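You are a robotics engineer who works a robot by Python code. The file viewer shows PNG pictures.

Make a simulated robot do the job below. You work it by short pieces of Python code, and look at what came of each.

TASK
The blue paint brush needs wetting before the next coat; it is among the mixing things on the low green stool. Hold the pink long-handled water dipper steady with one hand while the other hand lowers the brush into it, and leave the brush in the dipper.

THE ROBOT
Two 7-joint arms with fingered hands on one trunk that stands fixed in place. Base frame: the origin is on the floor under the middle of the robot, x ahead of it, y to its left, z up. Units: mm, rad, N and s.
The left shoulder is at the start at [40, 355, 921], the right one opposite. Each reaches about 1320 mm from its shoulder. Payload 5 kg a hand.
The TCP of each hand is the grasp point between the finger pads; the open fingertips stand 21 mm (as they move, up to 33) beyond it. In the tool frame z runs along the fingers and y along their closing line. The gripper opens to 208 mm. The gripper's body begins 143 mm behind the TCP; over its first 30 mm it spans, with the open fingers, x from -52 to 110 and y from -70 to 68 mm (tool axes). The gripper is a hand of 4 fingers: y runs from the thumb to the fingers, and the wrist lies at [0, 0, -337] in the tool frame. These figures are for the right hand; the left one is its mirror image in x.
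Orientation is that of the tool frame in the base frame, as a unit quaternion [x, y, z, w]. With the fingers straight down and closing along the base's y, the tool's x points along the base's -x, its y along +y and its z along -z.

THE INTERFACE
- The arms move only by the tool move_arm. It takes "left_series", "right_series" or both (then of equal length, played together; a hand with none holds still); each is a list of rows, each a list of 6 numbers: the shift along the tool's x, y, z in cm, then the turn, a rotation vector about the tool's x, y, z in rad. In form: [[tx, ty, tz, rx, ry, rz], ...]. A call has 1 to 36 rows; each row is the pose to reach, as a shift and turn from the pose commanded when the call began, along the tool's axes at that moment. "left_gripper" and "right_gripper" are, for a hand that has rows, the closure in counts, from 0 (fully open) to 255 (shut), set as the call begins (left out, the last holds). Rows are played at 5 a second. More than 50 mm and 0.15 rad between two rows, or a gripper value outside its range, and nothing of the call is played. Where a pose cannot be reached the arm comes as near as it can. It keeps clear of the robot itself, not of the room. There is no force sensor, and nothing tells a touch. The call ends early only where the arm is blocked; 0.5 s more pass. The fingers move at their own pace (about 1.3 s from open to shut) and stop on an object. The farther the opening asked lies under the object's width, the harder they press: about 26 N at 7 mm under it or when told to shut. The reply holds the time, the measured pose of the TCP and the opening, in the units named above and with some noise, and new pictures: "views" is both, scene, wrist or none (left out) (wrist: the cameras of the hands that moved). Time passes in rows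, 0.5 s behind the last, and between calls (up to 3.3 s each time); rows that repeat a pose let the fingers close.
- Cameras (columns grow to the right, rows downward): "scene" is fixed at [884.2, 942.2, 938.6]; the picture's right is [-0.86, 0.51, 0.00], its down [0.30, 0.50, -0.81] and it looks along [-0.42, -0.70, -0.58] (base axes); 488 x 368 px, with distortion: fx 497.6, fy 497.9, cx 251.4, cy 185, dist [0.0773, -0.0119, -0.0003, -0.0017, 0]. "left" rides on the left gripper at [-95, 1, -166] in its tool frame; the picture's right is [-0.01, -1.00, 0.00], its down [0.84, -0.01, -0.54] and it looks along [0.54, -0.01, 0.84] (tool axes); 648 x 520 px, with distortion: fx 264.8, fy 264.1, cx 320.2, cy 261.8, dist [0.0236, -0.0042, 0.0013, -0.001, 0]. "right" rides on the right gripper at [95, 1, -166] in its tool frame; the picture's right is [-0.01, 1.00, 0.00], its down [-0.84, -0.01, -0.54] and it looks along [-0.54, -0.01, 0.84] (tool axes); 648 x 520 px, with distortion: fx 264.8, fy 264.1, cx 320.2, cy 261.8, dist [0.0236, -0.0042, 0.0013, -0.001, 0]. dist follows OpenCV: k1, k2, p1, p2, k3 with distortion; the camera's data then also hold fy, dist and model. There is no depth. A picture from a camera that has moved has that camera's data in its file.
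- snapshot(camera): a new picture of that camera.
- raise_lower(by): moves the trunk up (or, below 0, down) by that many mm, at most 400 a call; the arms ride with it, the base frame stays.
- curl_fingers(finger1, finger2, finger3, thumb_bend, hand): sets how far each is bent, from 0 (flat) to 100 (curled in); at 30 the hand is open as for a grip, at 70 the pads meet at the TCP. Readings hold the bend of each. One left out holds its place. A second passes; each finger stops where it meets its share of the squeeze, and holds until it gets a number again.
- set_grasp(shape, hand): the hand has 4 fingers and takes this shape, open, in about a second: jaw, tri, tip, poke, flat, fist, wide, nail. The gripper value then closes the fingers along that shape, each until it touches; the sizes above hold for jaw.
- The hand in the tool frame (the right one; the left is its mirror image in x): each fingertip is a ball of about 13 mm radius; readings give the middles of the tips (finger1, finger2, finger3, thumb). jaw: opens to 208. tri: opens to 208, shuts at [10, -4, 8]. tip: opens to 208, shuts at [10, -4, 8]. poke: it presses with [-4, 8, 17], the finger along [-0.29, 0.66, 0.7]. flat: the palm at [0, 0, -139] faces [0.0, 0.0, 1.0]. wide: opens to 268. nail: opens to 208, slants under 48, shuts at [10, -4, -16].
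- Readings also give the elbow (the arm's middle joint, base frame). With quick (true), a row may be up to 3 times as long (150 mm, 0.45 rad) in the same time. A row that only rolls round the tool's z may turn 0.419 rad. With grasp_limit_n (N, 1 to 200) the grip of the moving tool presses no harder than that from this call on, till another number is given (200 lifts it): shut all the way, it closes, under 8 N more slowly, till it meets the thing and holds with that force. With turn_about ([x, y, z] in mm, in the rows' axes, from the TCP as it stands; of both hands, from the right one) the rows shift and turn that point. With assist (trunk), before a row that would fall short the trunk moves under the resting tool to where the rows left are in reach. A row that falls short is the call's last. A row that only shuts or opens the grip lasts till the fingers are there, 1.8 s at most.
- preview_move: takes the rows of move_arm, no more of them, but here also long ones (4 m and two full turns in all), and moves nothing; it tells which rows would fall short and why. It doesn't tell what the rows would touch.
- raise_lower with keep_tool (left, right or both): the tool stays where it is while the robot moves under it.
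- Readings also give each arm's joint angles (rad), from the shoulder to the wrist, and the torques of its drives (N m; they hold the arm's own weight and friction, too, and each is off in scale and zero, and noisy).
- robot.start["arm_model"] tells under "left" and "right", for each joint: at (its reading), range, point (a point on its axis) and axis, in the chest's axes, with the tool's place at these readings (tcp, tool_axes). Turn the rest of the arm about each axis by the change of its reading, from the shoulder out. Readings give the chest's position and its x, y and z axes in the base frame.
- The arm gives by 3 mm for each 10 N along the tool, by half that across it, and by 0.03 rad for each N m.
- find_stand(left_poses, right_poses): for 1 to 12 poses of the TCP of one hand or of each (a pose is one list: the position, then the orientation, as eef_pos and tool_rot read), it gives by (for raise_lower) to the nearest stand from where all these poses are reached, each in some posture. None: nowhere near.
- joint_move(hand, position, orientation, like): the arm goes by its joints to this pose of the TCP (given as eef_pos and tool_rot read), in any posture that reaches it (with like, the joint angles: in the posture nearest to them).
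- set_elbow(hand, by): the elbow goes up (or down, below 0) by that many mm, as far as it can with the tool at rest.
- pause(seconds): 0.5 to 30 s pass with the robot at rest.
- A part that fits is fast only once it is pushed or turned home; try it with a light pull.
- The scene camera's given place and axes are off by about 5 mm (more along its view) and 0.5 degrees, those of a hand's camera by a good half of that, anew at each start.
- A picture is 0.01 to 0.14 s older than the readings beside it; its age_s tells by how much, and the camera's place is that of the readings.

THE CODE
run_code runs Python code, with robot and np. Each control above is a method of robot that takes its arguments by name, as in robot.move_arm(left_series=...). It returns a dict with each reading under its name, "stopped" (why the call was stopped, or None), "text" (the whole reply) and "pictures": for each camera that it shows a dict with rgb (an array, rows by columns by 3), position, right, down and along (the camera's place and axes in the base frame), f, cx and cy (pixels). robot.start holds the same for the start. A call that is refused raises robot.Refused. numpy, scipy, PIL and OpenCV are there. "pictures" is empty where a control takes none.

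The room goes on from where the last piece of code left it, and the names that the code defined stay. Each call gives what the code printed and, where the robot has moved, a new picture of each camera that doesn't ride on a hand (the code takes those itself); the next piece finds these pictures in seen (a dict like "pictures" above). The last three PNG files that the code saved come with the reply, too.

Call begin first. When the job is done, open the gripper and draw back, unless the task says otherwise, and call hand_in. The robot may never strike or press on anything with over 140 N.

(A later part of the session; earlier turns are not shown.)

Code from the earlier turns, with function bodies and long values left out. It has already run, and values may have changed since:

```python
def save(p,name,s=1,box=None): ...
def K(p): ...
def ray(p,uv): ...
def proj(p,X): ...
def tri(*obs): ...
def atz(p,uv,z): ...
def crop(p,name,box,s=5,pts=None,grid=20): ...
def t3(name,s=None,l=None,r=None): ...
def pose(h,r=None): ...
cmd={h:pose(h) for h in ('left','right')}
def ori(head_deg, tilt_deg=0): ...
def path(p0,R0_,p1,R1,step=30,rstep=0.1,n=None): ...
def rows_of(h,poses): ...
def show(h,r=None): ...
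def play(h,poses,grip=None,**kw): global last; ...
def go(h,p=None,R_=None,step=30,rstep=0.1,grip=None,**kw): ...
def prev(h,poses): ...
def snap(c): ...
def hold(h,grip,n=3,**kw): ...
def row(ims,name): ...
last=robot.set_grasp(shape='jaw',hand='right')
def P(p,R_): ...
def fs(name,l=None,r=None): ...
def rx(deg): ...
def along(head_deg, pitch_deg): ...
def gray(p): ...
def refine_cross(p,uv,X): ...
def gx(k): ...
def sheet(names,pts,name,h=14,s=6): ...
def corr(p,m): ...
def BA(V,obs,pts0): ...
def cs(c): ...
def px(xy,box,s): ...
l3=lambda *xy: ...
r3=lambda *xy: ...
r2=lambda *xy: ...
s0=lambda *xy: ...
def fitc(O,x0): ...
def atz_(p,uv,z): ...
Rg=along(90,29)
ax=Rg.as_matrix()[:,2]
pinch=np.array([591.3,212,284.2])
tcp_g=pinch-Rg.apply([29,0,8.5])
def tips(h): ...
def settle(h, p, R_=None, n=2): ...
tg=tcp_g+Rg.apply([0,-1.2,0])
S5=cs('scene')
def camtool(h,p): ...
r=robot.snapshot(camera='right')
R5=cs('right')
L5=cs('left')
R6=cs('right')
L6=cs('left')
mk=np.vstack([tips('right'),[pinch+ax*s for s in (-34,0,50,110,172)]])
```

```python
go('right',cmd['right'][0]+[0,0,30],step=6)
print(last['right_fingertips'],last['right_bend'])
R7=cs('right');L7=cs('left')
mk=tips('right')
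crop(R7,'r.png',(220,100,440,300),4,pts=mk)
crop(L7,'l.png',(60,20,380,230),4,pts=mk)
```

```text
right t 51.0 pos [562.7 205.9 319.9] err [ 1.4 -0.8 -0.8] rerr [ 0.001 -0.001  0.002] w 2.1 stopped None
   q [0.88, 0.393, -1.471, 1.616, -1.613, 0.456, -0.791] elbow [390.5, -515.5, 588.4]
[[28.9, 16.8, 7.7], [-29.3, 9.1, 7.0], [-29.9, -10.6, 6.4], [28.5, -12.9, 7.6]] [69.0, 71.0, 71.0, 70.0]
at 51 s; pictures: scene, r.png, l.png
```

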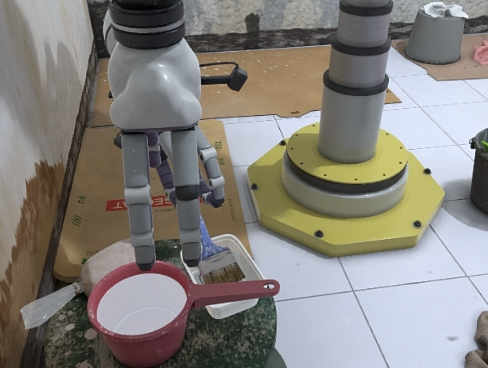

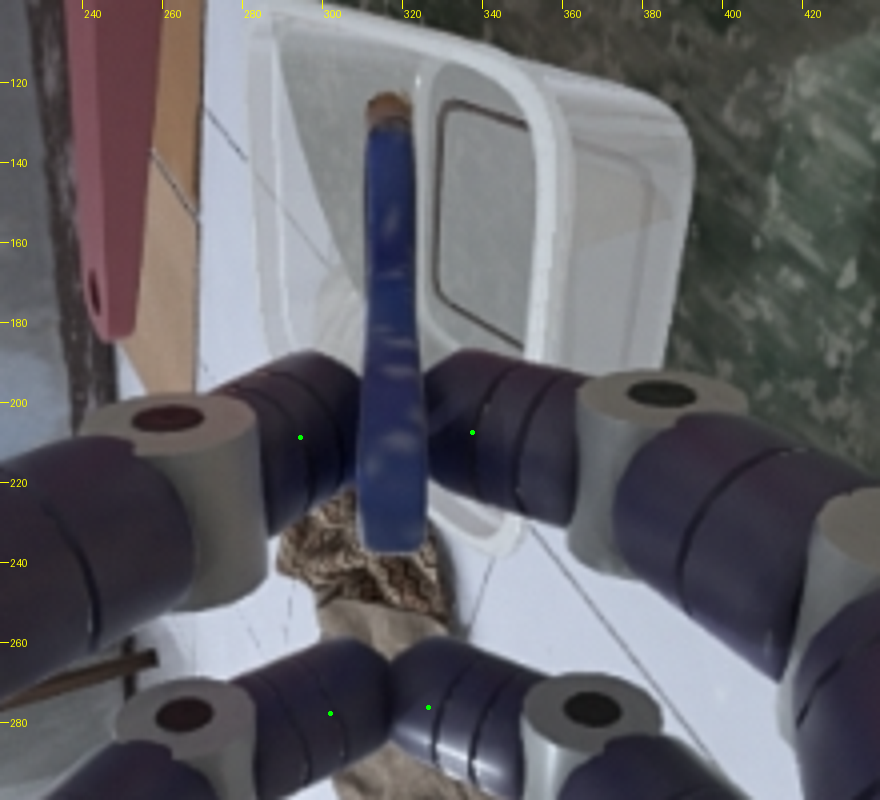

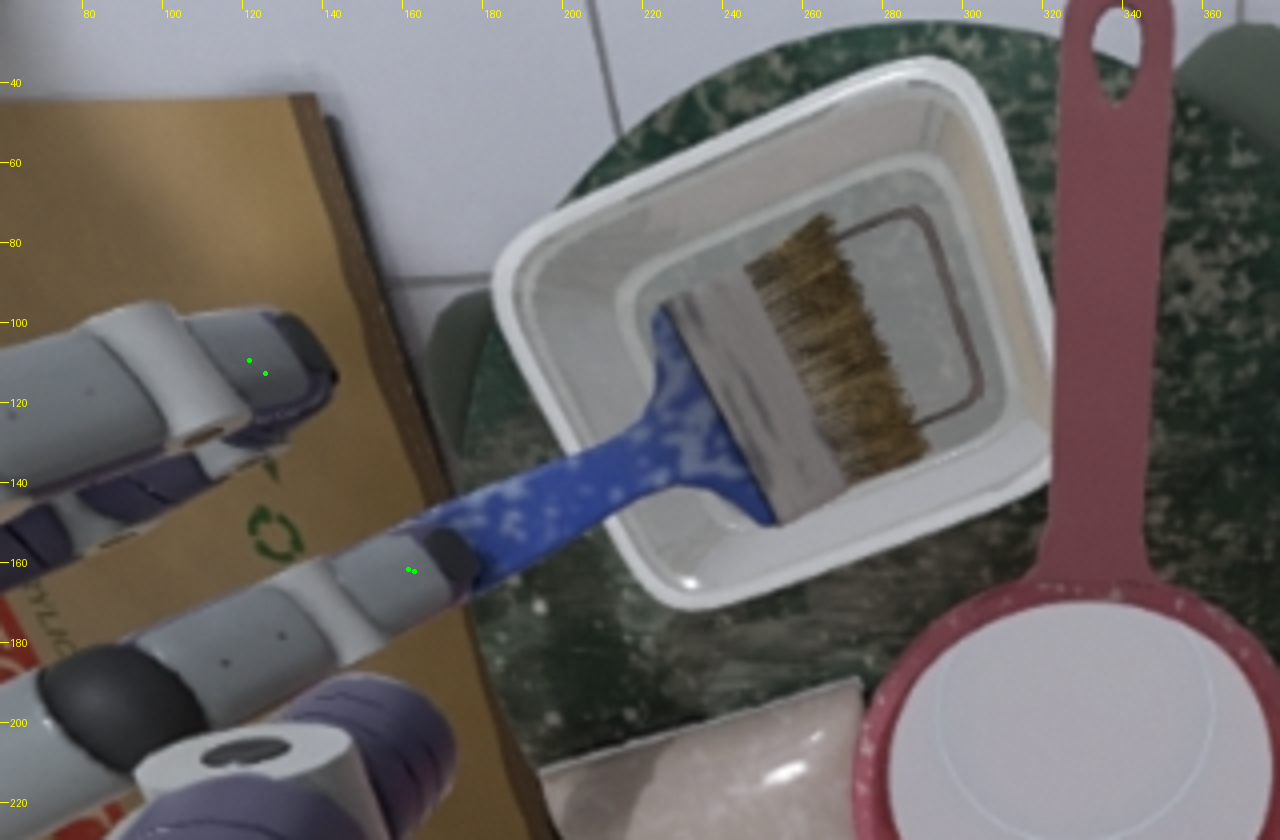

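```python
go('left',(575,510,480),ori(336))
go('right',cmd['right'][0]+[0,0,105],step=15)
tip_tool=np.array([29,1,179.])
def tippose(tip,head,pitch):
    R_=along(head,pitch); return np.array(tip,float)-R_.apply(tip_tool),R_
def gotip(tip,head,pitch,step=15,rstep=0.05,**kw):
    p0,R0_=cmd['right']; t0=p0+R0_.apply(tip_tool)
    ps=path(t0,R0_,np.array(tip,float),along(head,pitch),step,rstep)
    return play('right',[(t-R_.apply(tip_tool),R_) for t,R_ in ps],**kw)
print('tip',cmd['right'][0]+cmd['right'][1].apply(tip_tool))
gotip((660,240,350),85,55)
print(last['right_fingertips'])
prev('right',[tippose((754,385,330),85,55),tippose((755,395,210),85,55),tippose((757,405,208),85,44)])
R8=cs('right');L8=cs('left')
save(R8,'r.png',1.5);save(L8,'l.png',1.5)
```

```text
left t 52.7 pos [576.9 508.3 480.8] err [ 1.9 -1.7  0.8] rerr [-0.006 -0.009  0.002] w 207.9 stopped None
   q [-0.843, 2.091, 0.532, 2.072, 1.641, -1.018, -1.148] elbow [276.7, 791.5, 1056.1]
right t 54.5 pos [561.9 207.1 424.4] err [ 0.6  0.4 -1.3] rerr [-0.003 -0.001 -0.003] w 2.1 stopped None
   q [0.99, 0.435, -1.454, 1.785, -1.759, 0.518, -0.499] elbow [419.3, -535.6, 630.0]
tip [590.3    362.7671 338.0853]
right t 57.0 pos [624.1 140.4 497.3] err [ 1.9 -0.7  0.1] rerr [0.006 0.006 0.001] w 2.1 stopped None
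   q [1.297, 0.384, -1.456, 1.822, -1.838, 1.019, -0.087] elbow [497.9, -511.5, 753.7]
[[28.9, 16.8, 7.7], [-29.3, 9.1, 7.0], [-29.9, -10.6, 6.4], [28.5, -12.9, 7.6]]
every row is in reach
right fingertips at the last pose, as now bent (base frame): [[746.0, 272.0, 316.0], [689.0, 281.0, 321.0], [690.0, 294.0, 335.0], [748.0, 292.0, 337.0]]
at 57 s; pictures: scene, r.png, l.png
```

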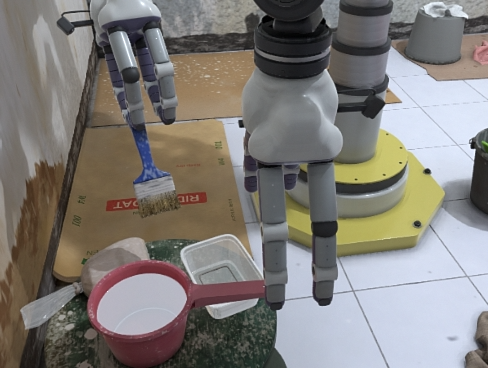

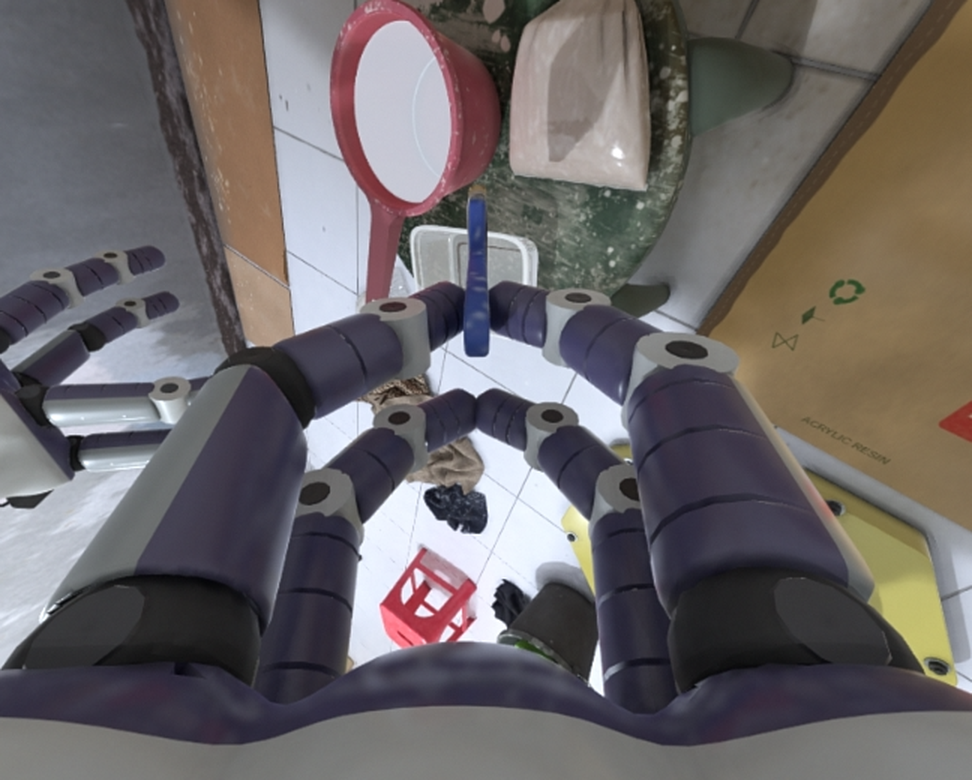

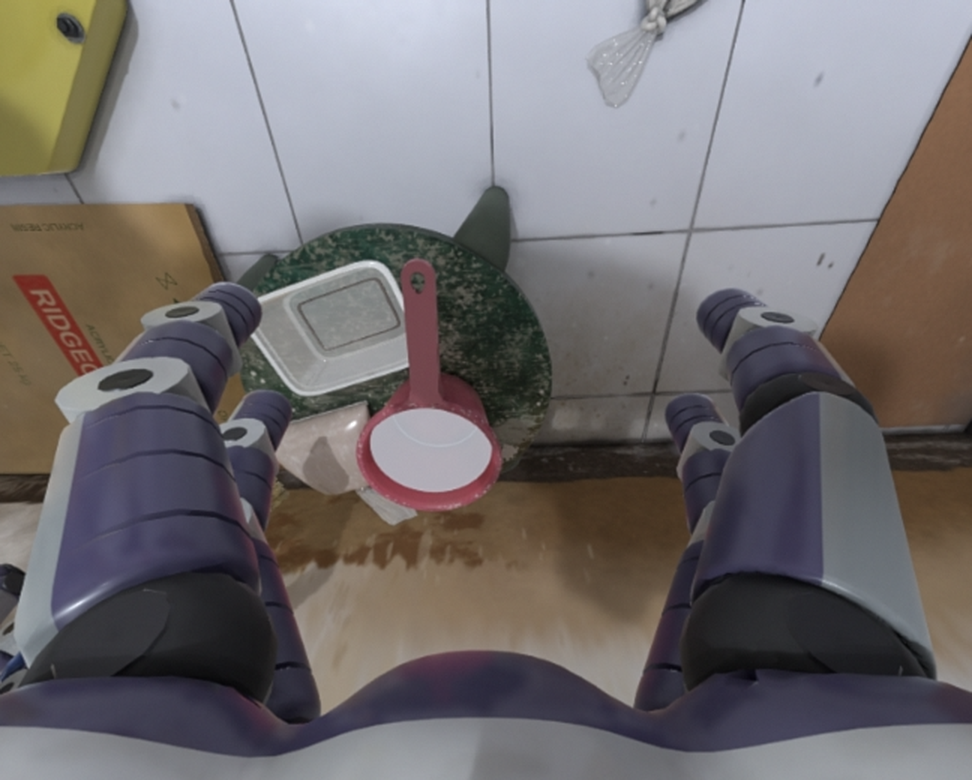

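```python
Rd=ori(335.7)
dh=np.array([606.5,436.6,302.5])
go('left',dh+[0,0,120],Rd,step=25,grip=175)
go('left',dh+[0,0,40],Rd,step=15)
hold('left',None,2)
print(tips('left').round(1))
L9=cs('left');S9=cs('scene');R9=cs('right')
ex=Rd.as_matrix()[:,0];ey=Rd.as_matrix()[:,1]
hp=np.array([[*(dh+ex*a+ey*b)[:2],301] for a in (-50,-29,29,60) for b in (-14.5,14.5)])
mk=np.vstack([tips('left'),hp])
crop(L9,'l.png',(220,100,440,360),4,pts=mk)
crop(S9,'s.png',(80,130,320,368),4,pts=mk)
crop(R9,'r.png',(100,0,380,260),4,pts=mk)
```

```text
left t 58.2 pos [605.5 436.5 422.2] err [-1.  -0.1 -0.3] rerr [ 0.006  0.007 -0.001] w 147.3 stopped None
   q [-1.026, 2.304, 0.595, 1.993, 1.634, -0.901, -1.012] elbow [375.4, 717.6, 1051.5]
left t 60.1 pos [607.6 437.3 341.9] err [ 1.1  0.7 -0.6] rerr [-0.002  0.002  0.003] w 64.3 stopped None
   q [-1.169, 2.346, 0.588, 1.922, 1.546, -0.798, -0.972] elbow [403.7, 702.5, 1009.3]
left t 60.6 pos [607.5 437.4 342.2] err [ 1.   0.8 -0.3] rerr [0.    0.    0.003] w 64.3 stopped None
   q [-1.168, 2.344, 0.586, 1.925, 1.543, -0.796, -0.969] elbow [402.7, 705.0, 1009.1]
[[562.8 408.  333.8]
 [615.4 384.7 333.6]
 [651.6 467.2 333.4]
 [599.6 491.7 332.7]]
at 61 s; pictures: scene, l.png, s.png, r.png
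```

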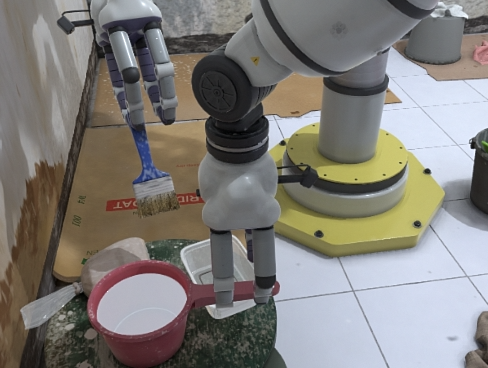

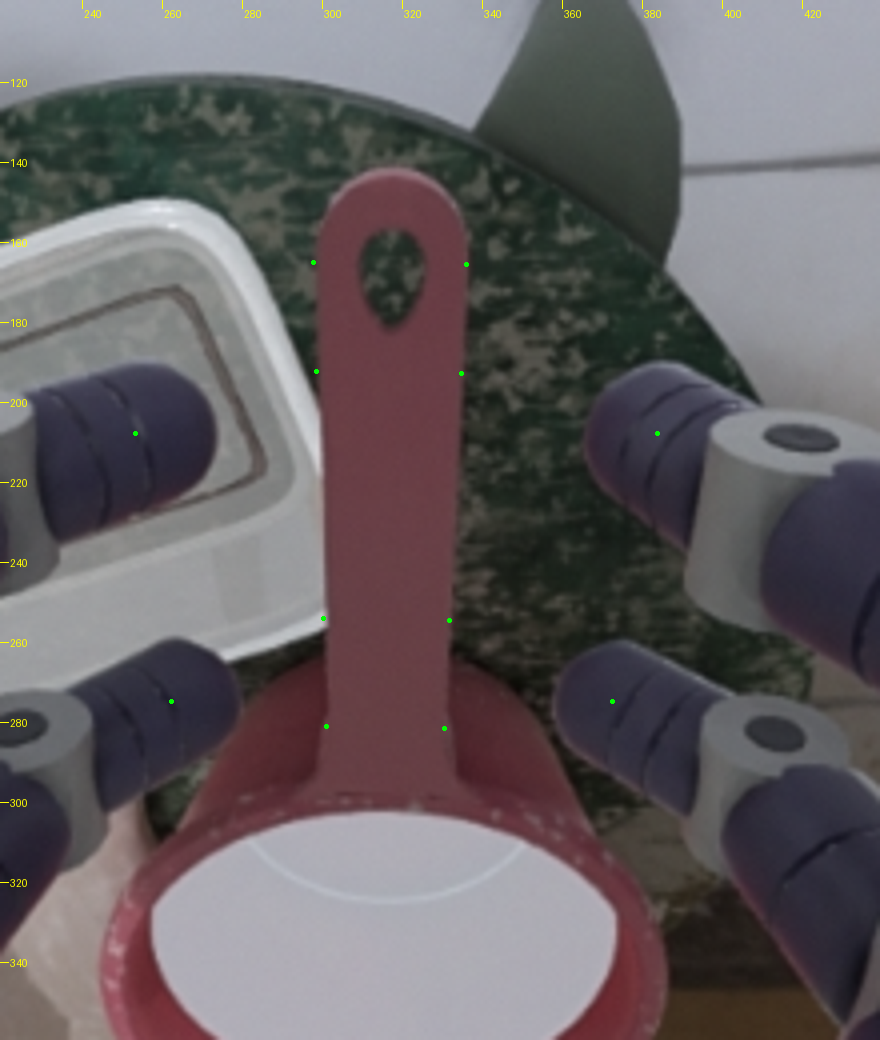

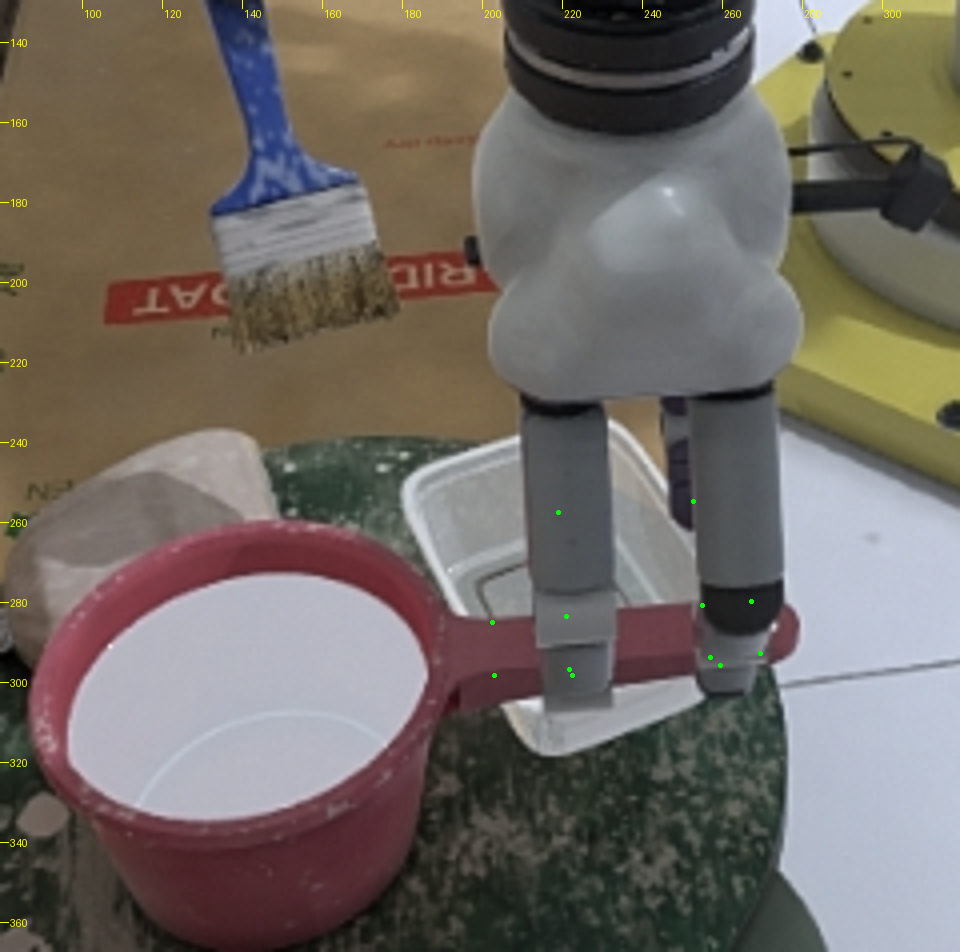

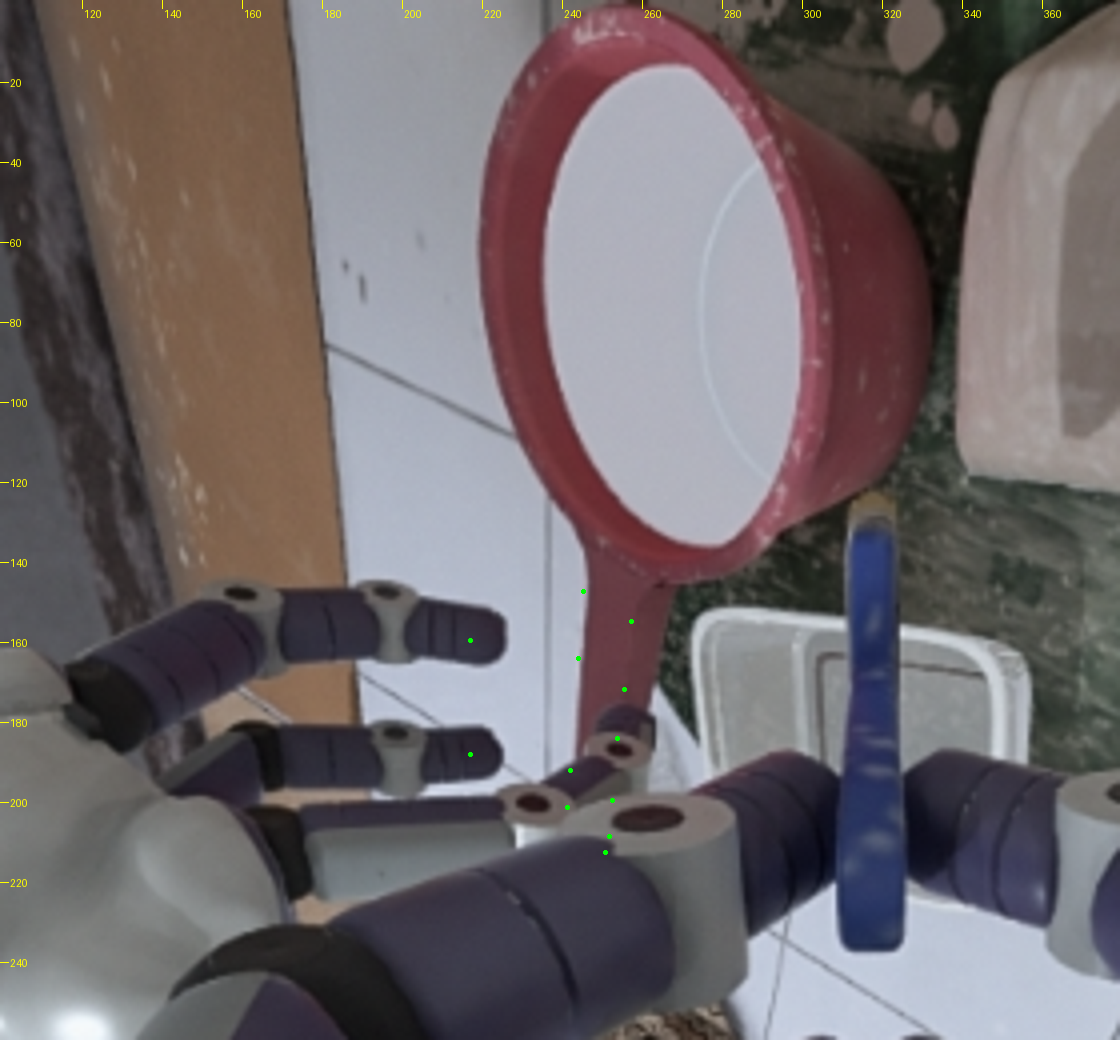

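```python
go('left',dh+ey*1.3,Rd,step=8)
hold('left',None,2)
print(tips('left').round(1))
L9=cs('left');S9=cs('scene');R9=cs('right')
mk=np.vstack([tips('left'),hp])
crop(L9,'l.png',(220,130,440,340),4,pts=mk)
crop(S9,'s.png',(170,230,320,350),6,pts=mk)
crop(R9,'r.png',(180,110,310,240),6,pts=mk)
```

```text
left t 62.3 pos [607.  436.9 303. ] err [1.  1.5 0.5] rerr [-0.002  0.002  0.003] w 64.3 stopped None
   q [-1.18, 2.478, 0.447, 1.873, 1.578, -0.621, -0.935] elbow [442.5, 654.6, 1024.5]
left t 63.0 pos [607.2 436.5 303.4] err [1.2 1.1 0.9] rerr [-0.002  0.     0.001] w 64.3 stopped None
   q [-1.173, 2.51, 0.41, 1.868, 1.597, -0.583, -0.934] elbow [444.7, 645.8, 1031.8]
[[562.4 407.2 295.1]
 [615.  383.7 294.9]
 [651.4 466.2 294.5]
 [599.4 490.8 293.8]]
at 63 s; pictures: scene, l.png, s.png, r.png
```

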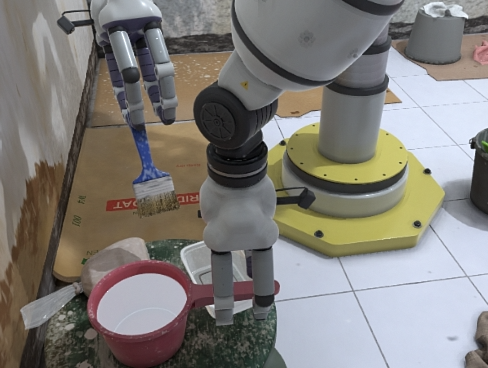

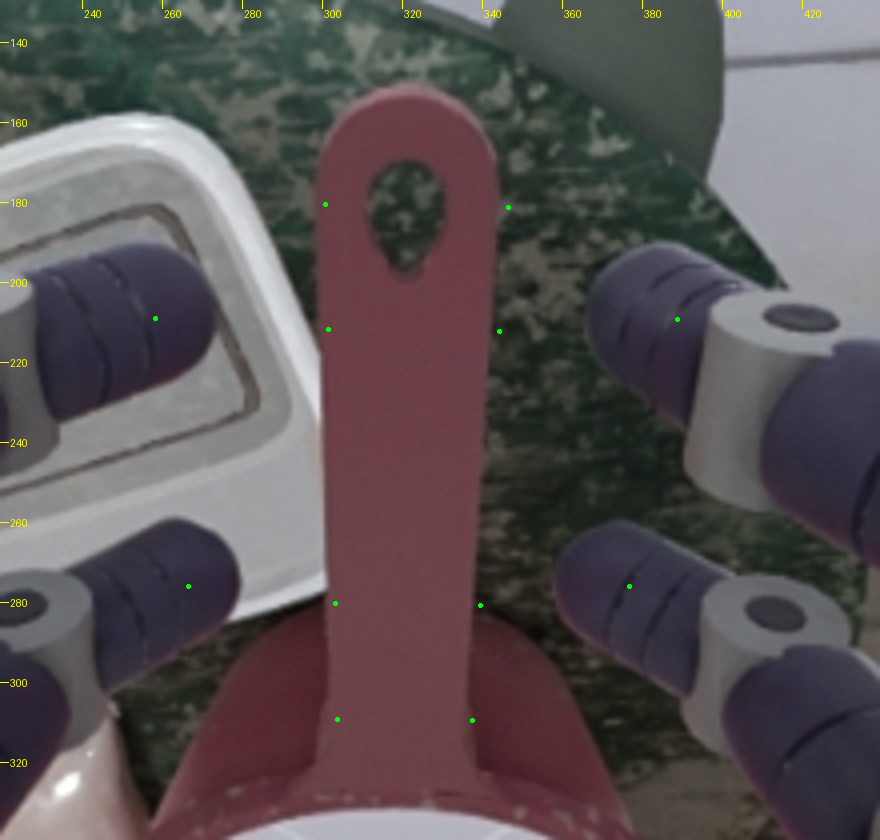

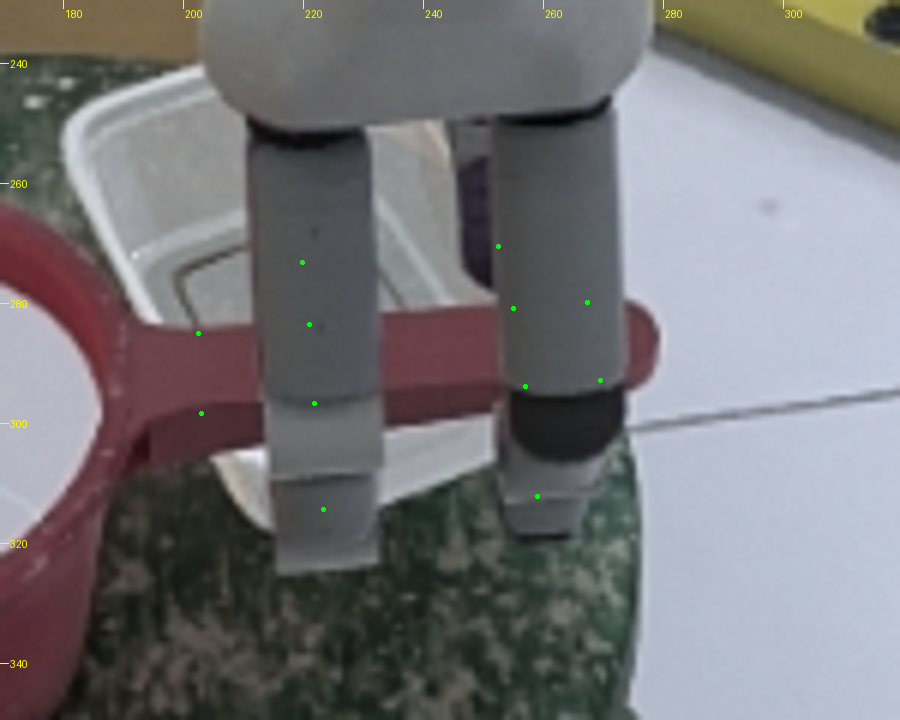

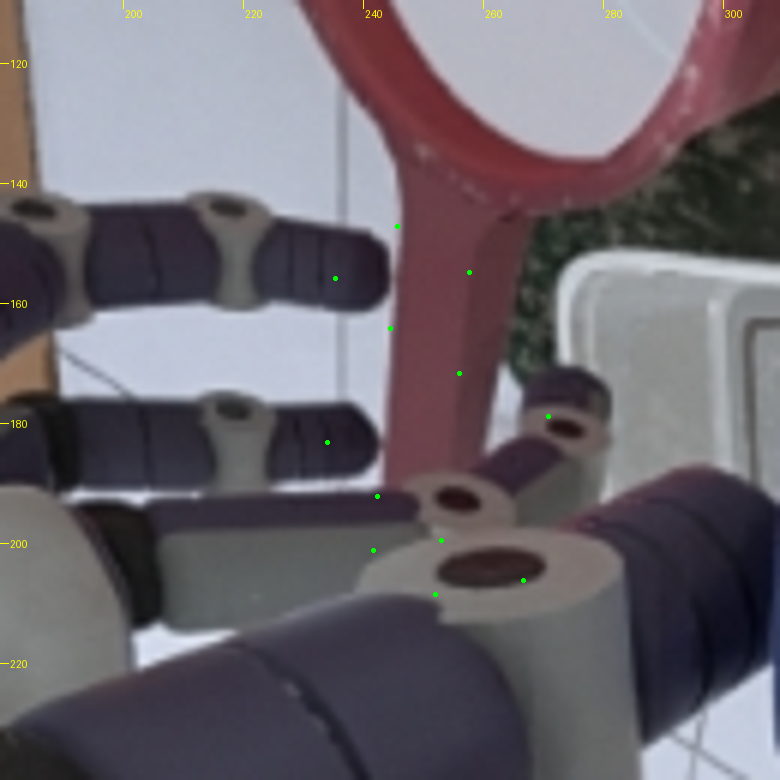

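```python
hold('left',210,3)
hold('left',255,6,grasp_limit_n=15)
print(last['left_fingertips'],last['left_bend'])
L10=cs('left');S10=cs('scene');R10=cs('right')
def circ(z,r,c=(754,369.5),n=24): return np.array([[c[0]+r*np.cos(a),c[1]+r*np.sin(a),z] for a in np.linspace(0,2*np.pi,n,endpoint=False)])
mk=np.vstack([tips('left'),circ(301.5,82),circ(280,72.7)])
crop(L10,'l.png',(200,130,440,440),3,pts=mk)
crop(S10,'s.png',(70,160,320,368),5,pts=mk)
crop(R10,'r.png',(180,0,380,240),4,pts=mk)
```

```text
left t 64.2 pos [607.1 436.6 302.9] err [1.1 1.2 0.4] rerr [-0.002  0.002  0.001] w 35.9 stopped None
   q [-1.173, 2.51, 0.41, 1.868, 1.597, -0.583, -0.934] elbow [446.8, 643.1, 1030.5]
left t 66.2 pos [607.2 436.8 302.5] err [1.2 1.4 0. ] rerr [0.    0.002 0.003] w 24.4 stopped None
   q [-1.175, 2.512, 0.412, 1.866, 1.599, -0.585, -0.935] elbow [446.8, 643.1, 1030.5]
[[-29.6, 23.9, 7.3], [28.6, 25.7, 8.0], [28.1, -23.7, 7.9], [-29.3, -24.8, 7.6]] [66.0, 66.0, 66.0, 65.0]
at 66 s; pictures: scene, l.png, s.png, r.png
```

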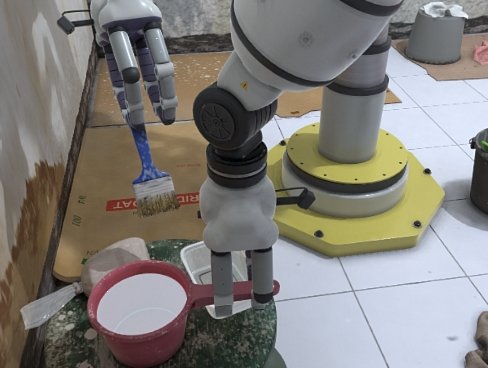

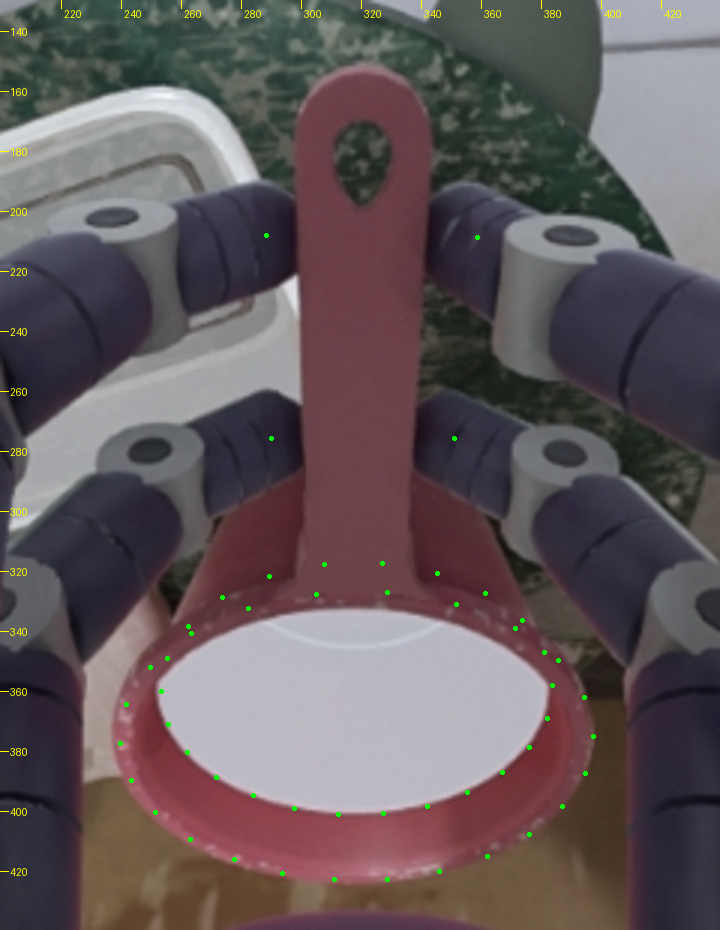

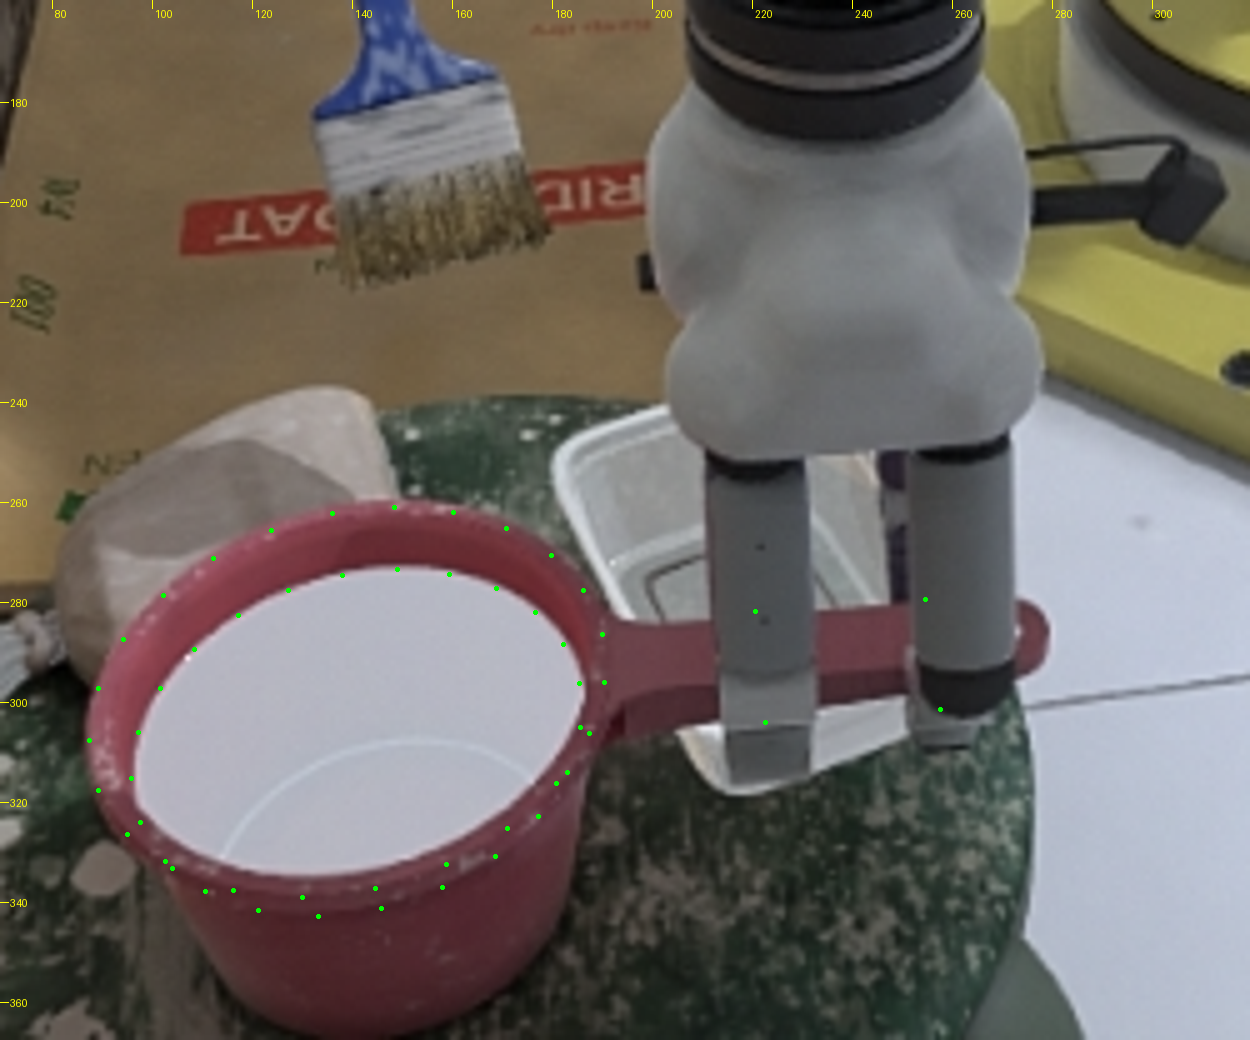

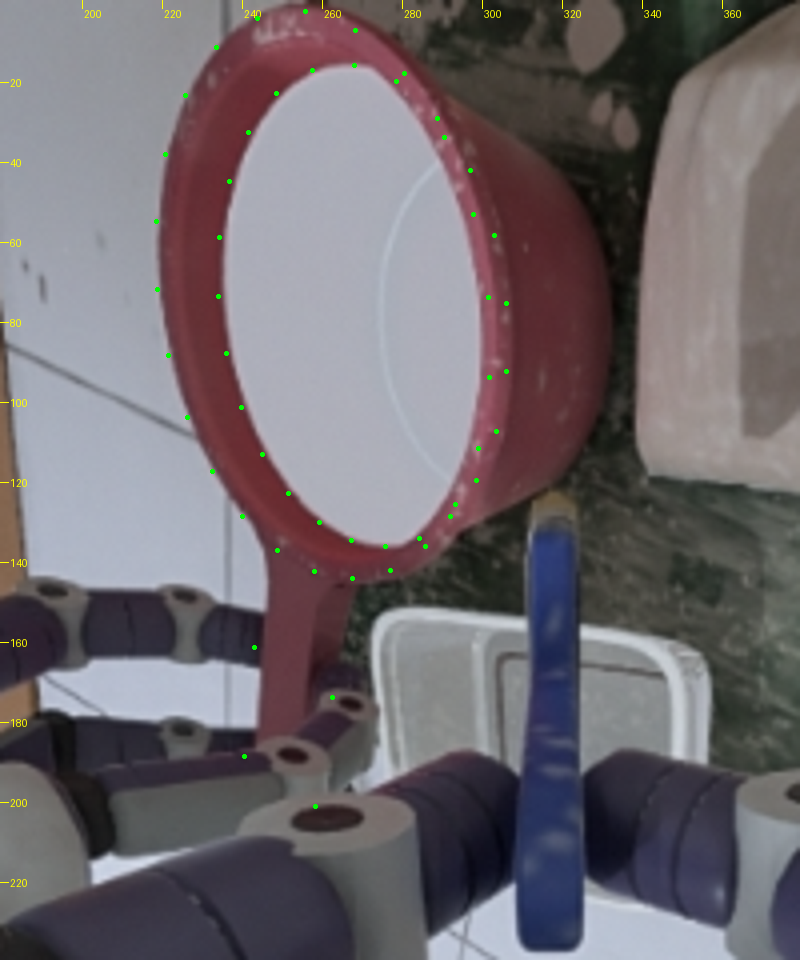

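```python
HD=88
hv=np.array([np.cos(np.radians(HD)),np.sin(np.radians(HD)),0]); dc=np.array([754,369,0.])
def T(s,z): return dc+hv*s+[0,0,z]
prev('right',[tippose(T(10,335),HD,56),tippose(T(18,215),HD,56),tippose(T(38,208),HD,42)])
gotip(T(10,338),HD,56,step=20)
hold('right',None,1)
def brushpts():
    p,R_=pose('right'); return p+R_.apply(np.array([[29+a,1,z] for a,z in ((-37,179),(37,179),(0,179),(-35,118),(35,118),(0,8))]))
def look(tag=''):
    global Lc,Sc,Rc
    Lc=cs('left');Sc=cs('scene');Rc=cs('right')
    mk=np.vstack([brushpts(),circ(301.5,82,n=12)])
    crop(Lc,'l.png',(130,280,440,470),4,pts=mk)
    crop(Sc,'s.png',(30,130,290,368),4,pts=mk)
    crop(Rc,'r.png',(200,40,460,300),4,pts=mk)
look(); print(brushpts().round(1)); show('left')
```

```text
every row is in reach
right fingertips at the last pose, as now bent (base frame): [[751.0, 270.0, 311.0], [693.0, 276.0, 317.0], [694.0, 288.0, 331.0], [752.0, 289.0, 333.0]]
right t 68.5 pos [721.5 279.2 487.1] err [-0.4 -1.6  0.1] rerr [-0.     0.007  0.006] w 2.0 stopped None
   q [1.321, 0.04, -1.44, 1.286, -1.7, 1.031, -0.374] elbow [524.5, -339.9, 772.0]
right t 68.7 pos [721.2 279.2 486.9] err [-0.7 -1.6 -0.1] rerr [0.001 0.002 0.002] w 2.0 stopped None
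   q [1.319, 0.044, -1.443, 1.295, -1.709, 1.026, -0.365] elbow [522.7, -341.1, 772.2]
[[716.2 378.9 338.1]
 [790.2 376.4 338. ]
 [753.2 377.7 338. ]
 [717.2 344.7 388.6]
 [787.1 342.4 388.5]
 [750.3 281.9 479.7]]
left t 68.7 pos [607.1 436.7 302.5] err [1.1 1.3 0. ] rerr [0.    0.002 0.003] w 24.4 stopped None
   q [-1.175, 2.512, 0.412, 1.866, 1.599, -0.585, -0.935] elbow [446.8, 643.1, 1030.5]
at 69 s; pictures: scene, l.png, s.png, r.png
```

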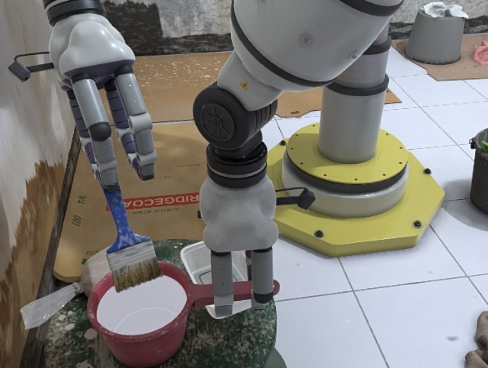

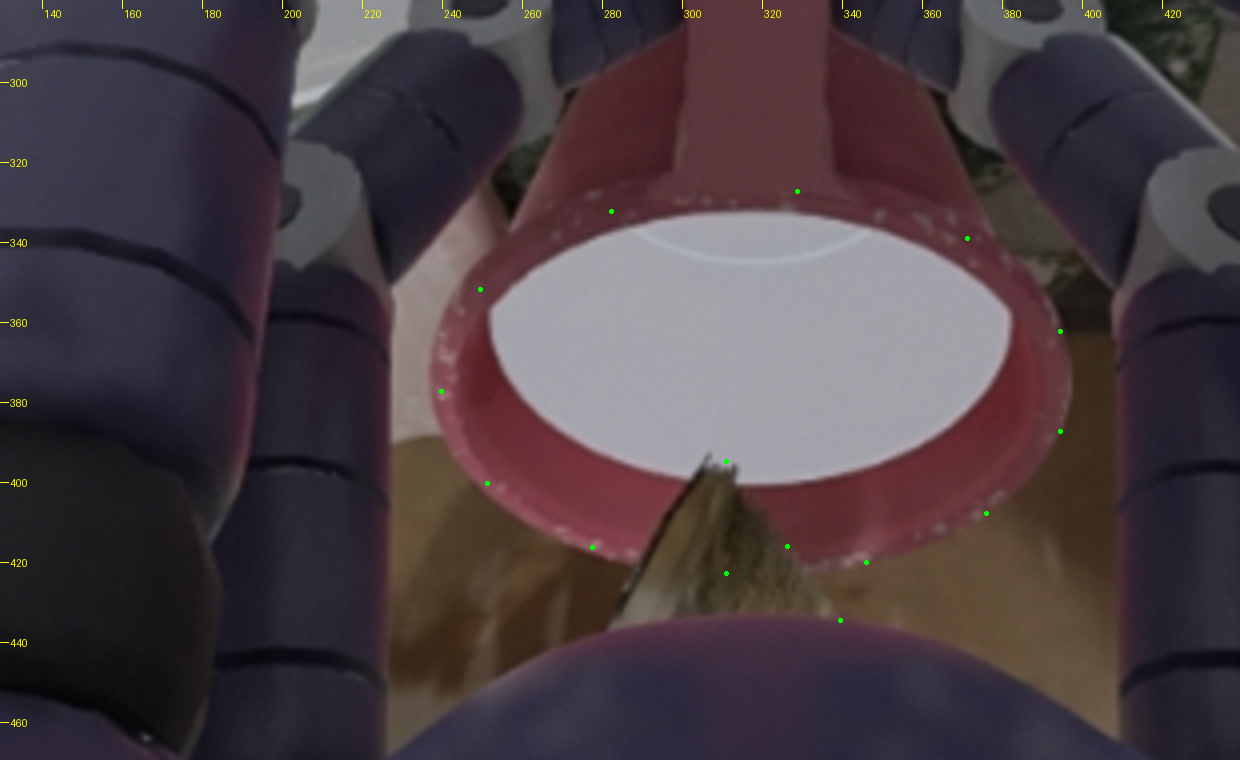

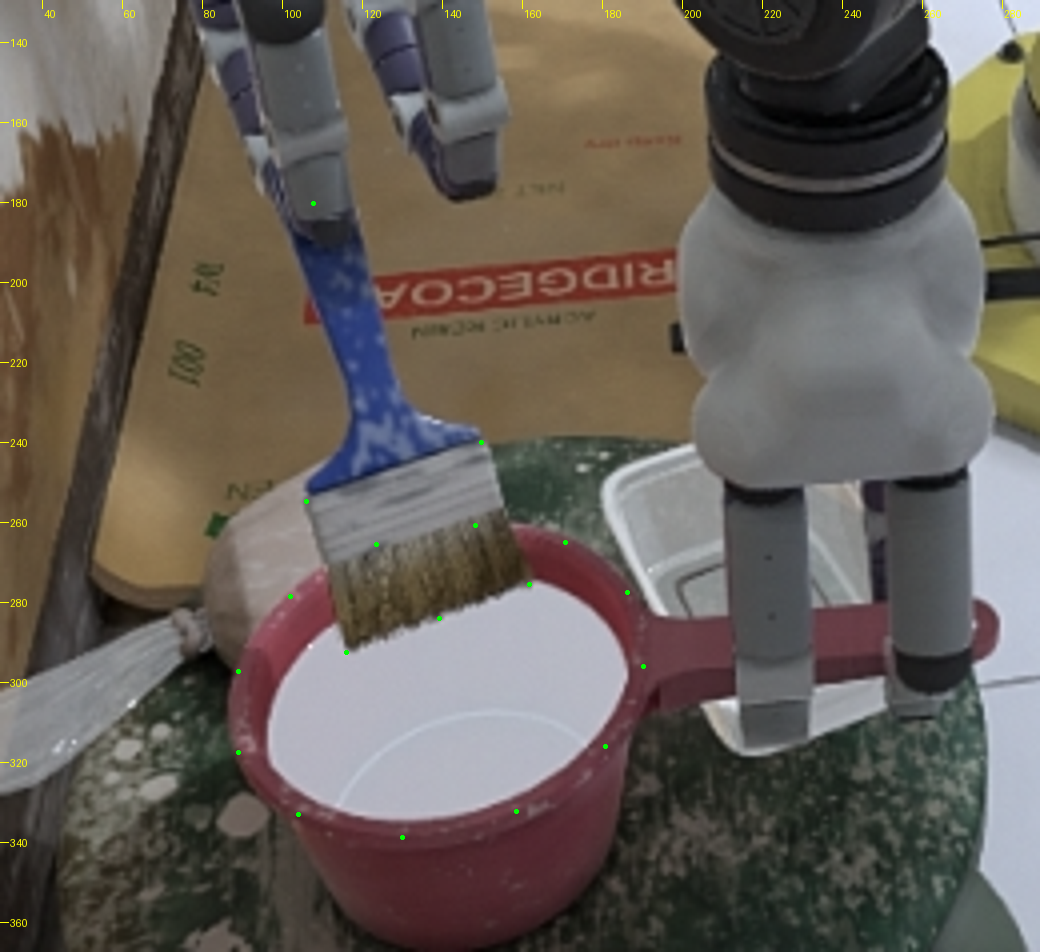

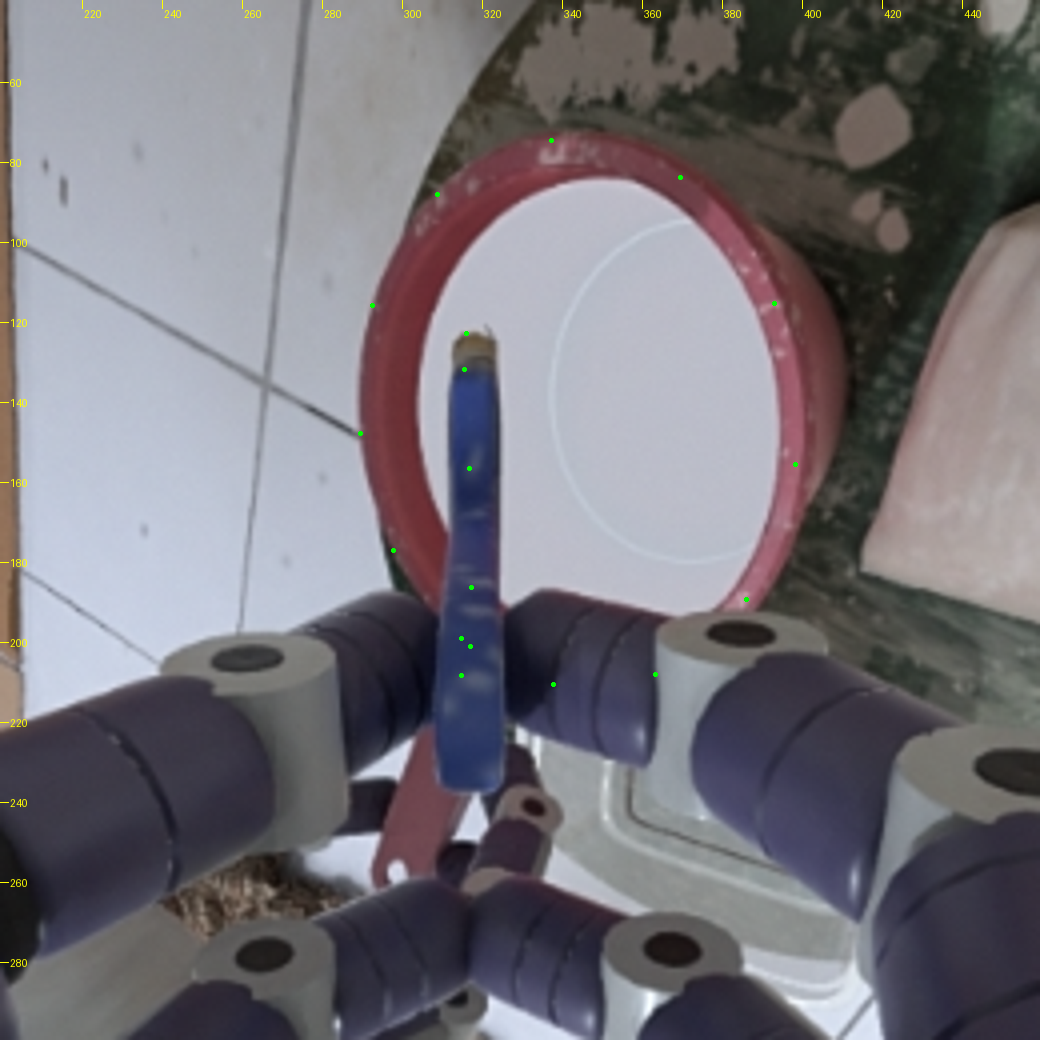

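```python
tip_tool=np.array([29,3,179.])
def brushpts():
    p,R_=pose('right'); return p+R_.apply(np.array([[29+a,3,z] for a,z in ((-37,179),(37,179),(0,179),(-35,118),(35,118),(0,8))]))
gotip(T(22,224),HD,55,step=7)
hold('right',None,1)
look(); print(brushpts().round(1)); show('left')
```

```text
right t 72.5 pos [723.4 292.6 371.1] err [ 1.1  0.8 -1.2] rerr [-0.003  0.002 -0.004] w 2.0 stopped None
   q [1.199, -0.007, -1.489, 1.152, -1.745, 0.906, -0.475] elbow [499.6, -314.9, 712.7]
right t 72.8 pos [723.4 292.3 371.1] err [ 1.1  0.5 -1.2] rerr [-0.002  0.    -0.005] w 2.0 stopped None
   q [1.201, -0.005, -1.489, 1.154, -1.749, 0.906, -0.471] elbow [499.6, -314.9, 712.7]
[[719.4 392.5 222.6]
 [793.3 389.6 222.6]
 [756.4 391.1 222.6]
 [720.  357.6 272.6]
 [789.9 354.8 272.6]
 [752.5 293.3 362.8]]
left t 72.8 pos [607.1 436.7 302.5] err [1.1 1.3 0. ] rerr [0.    0.002 0.003] w 24.4 stopped None
   q [-1.175, 2.512, 0.412, 1.866, 1.599, -0.585, -0.935] elbow [446.8, 643.1, 1030.5]
at 73 s; pictures: scene, l.png, s.png, r.png
```

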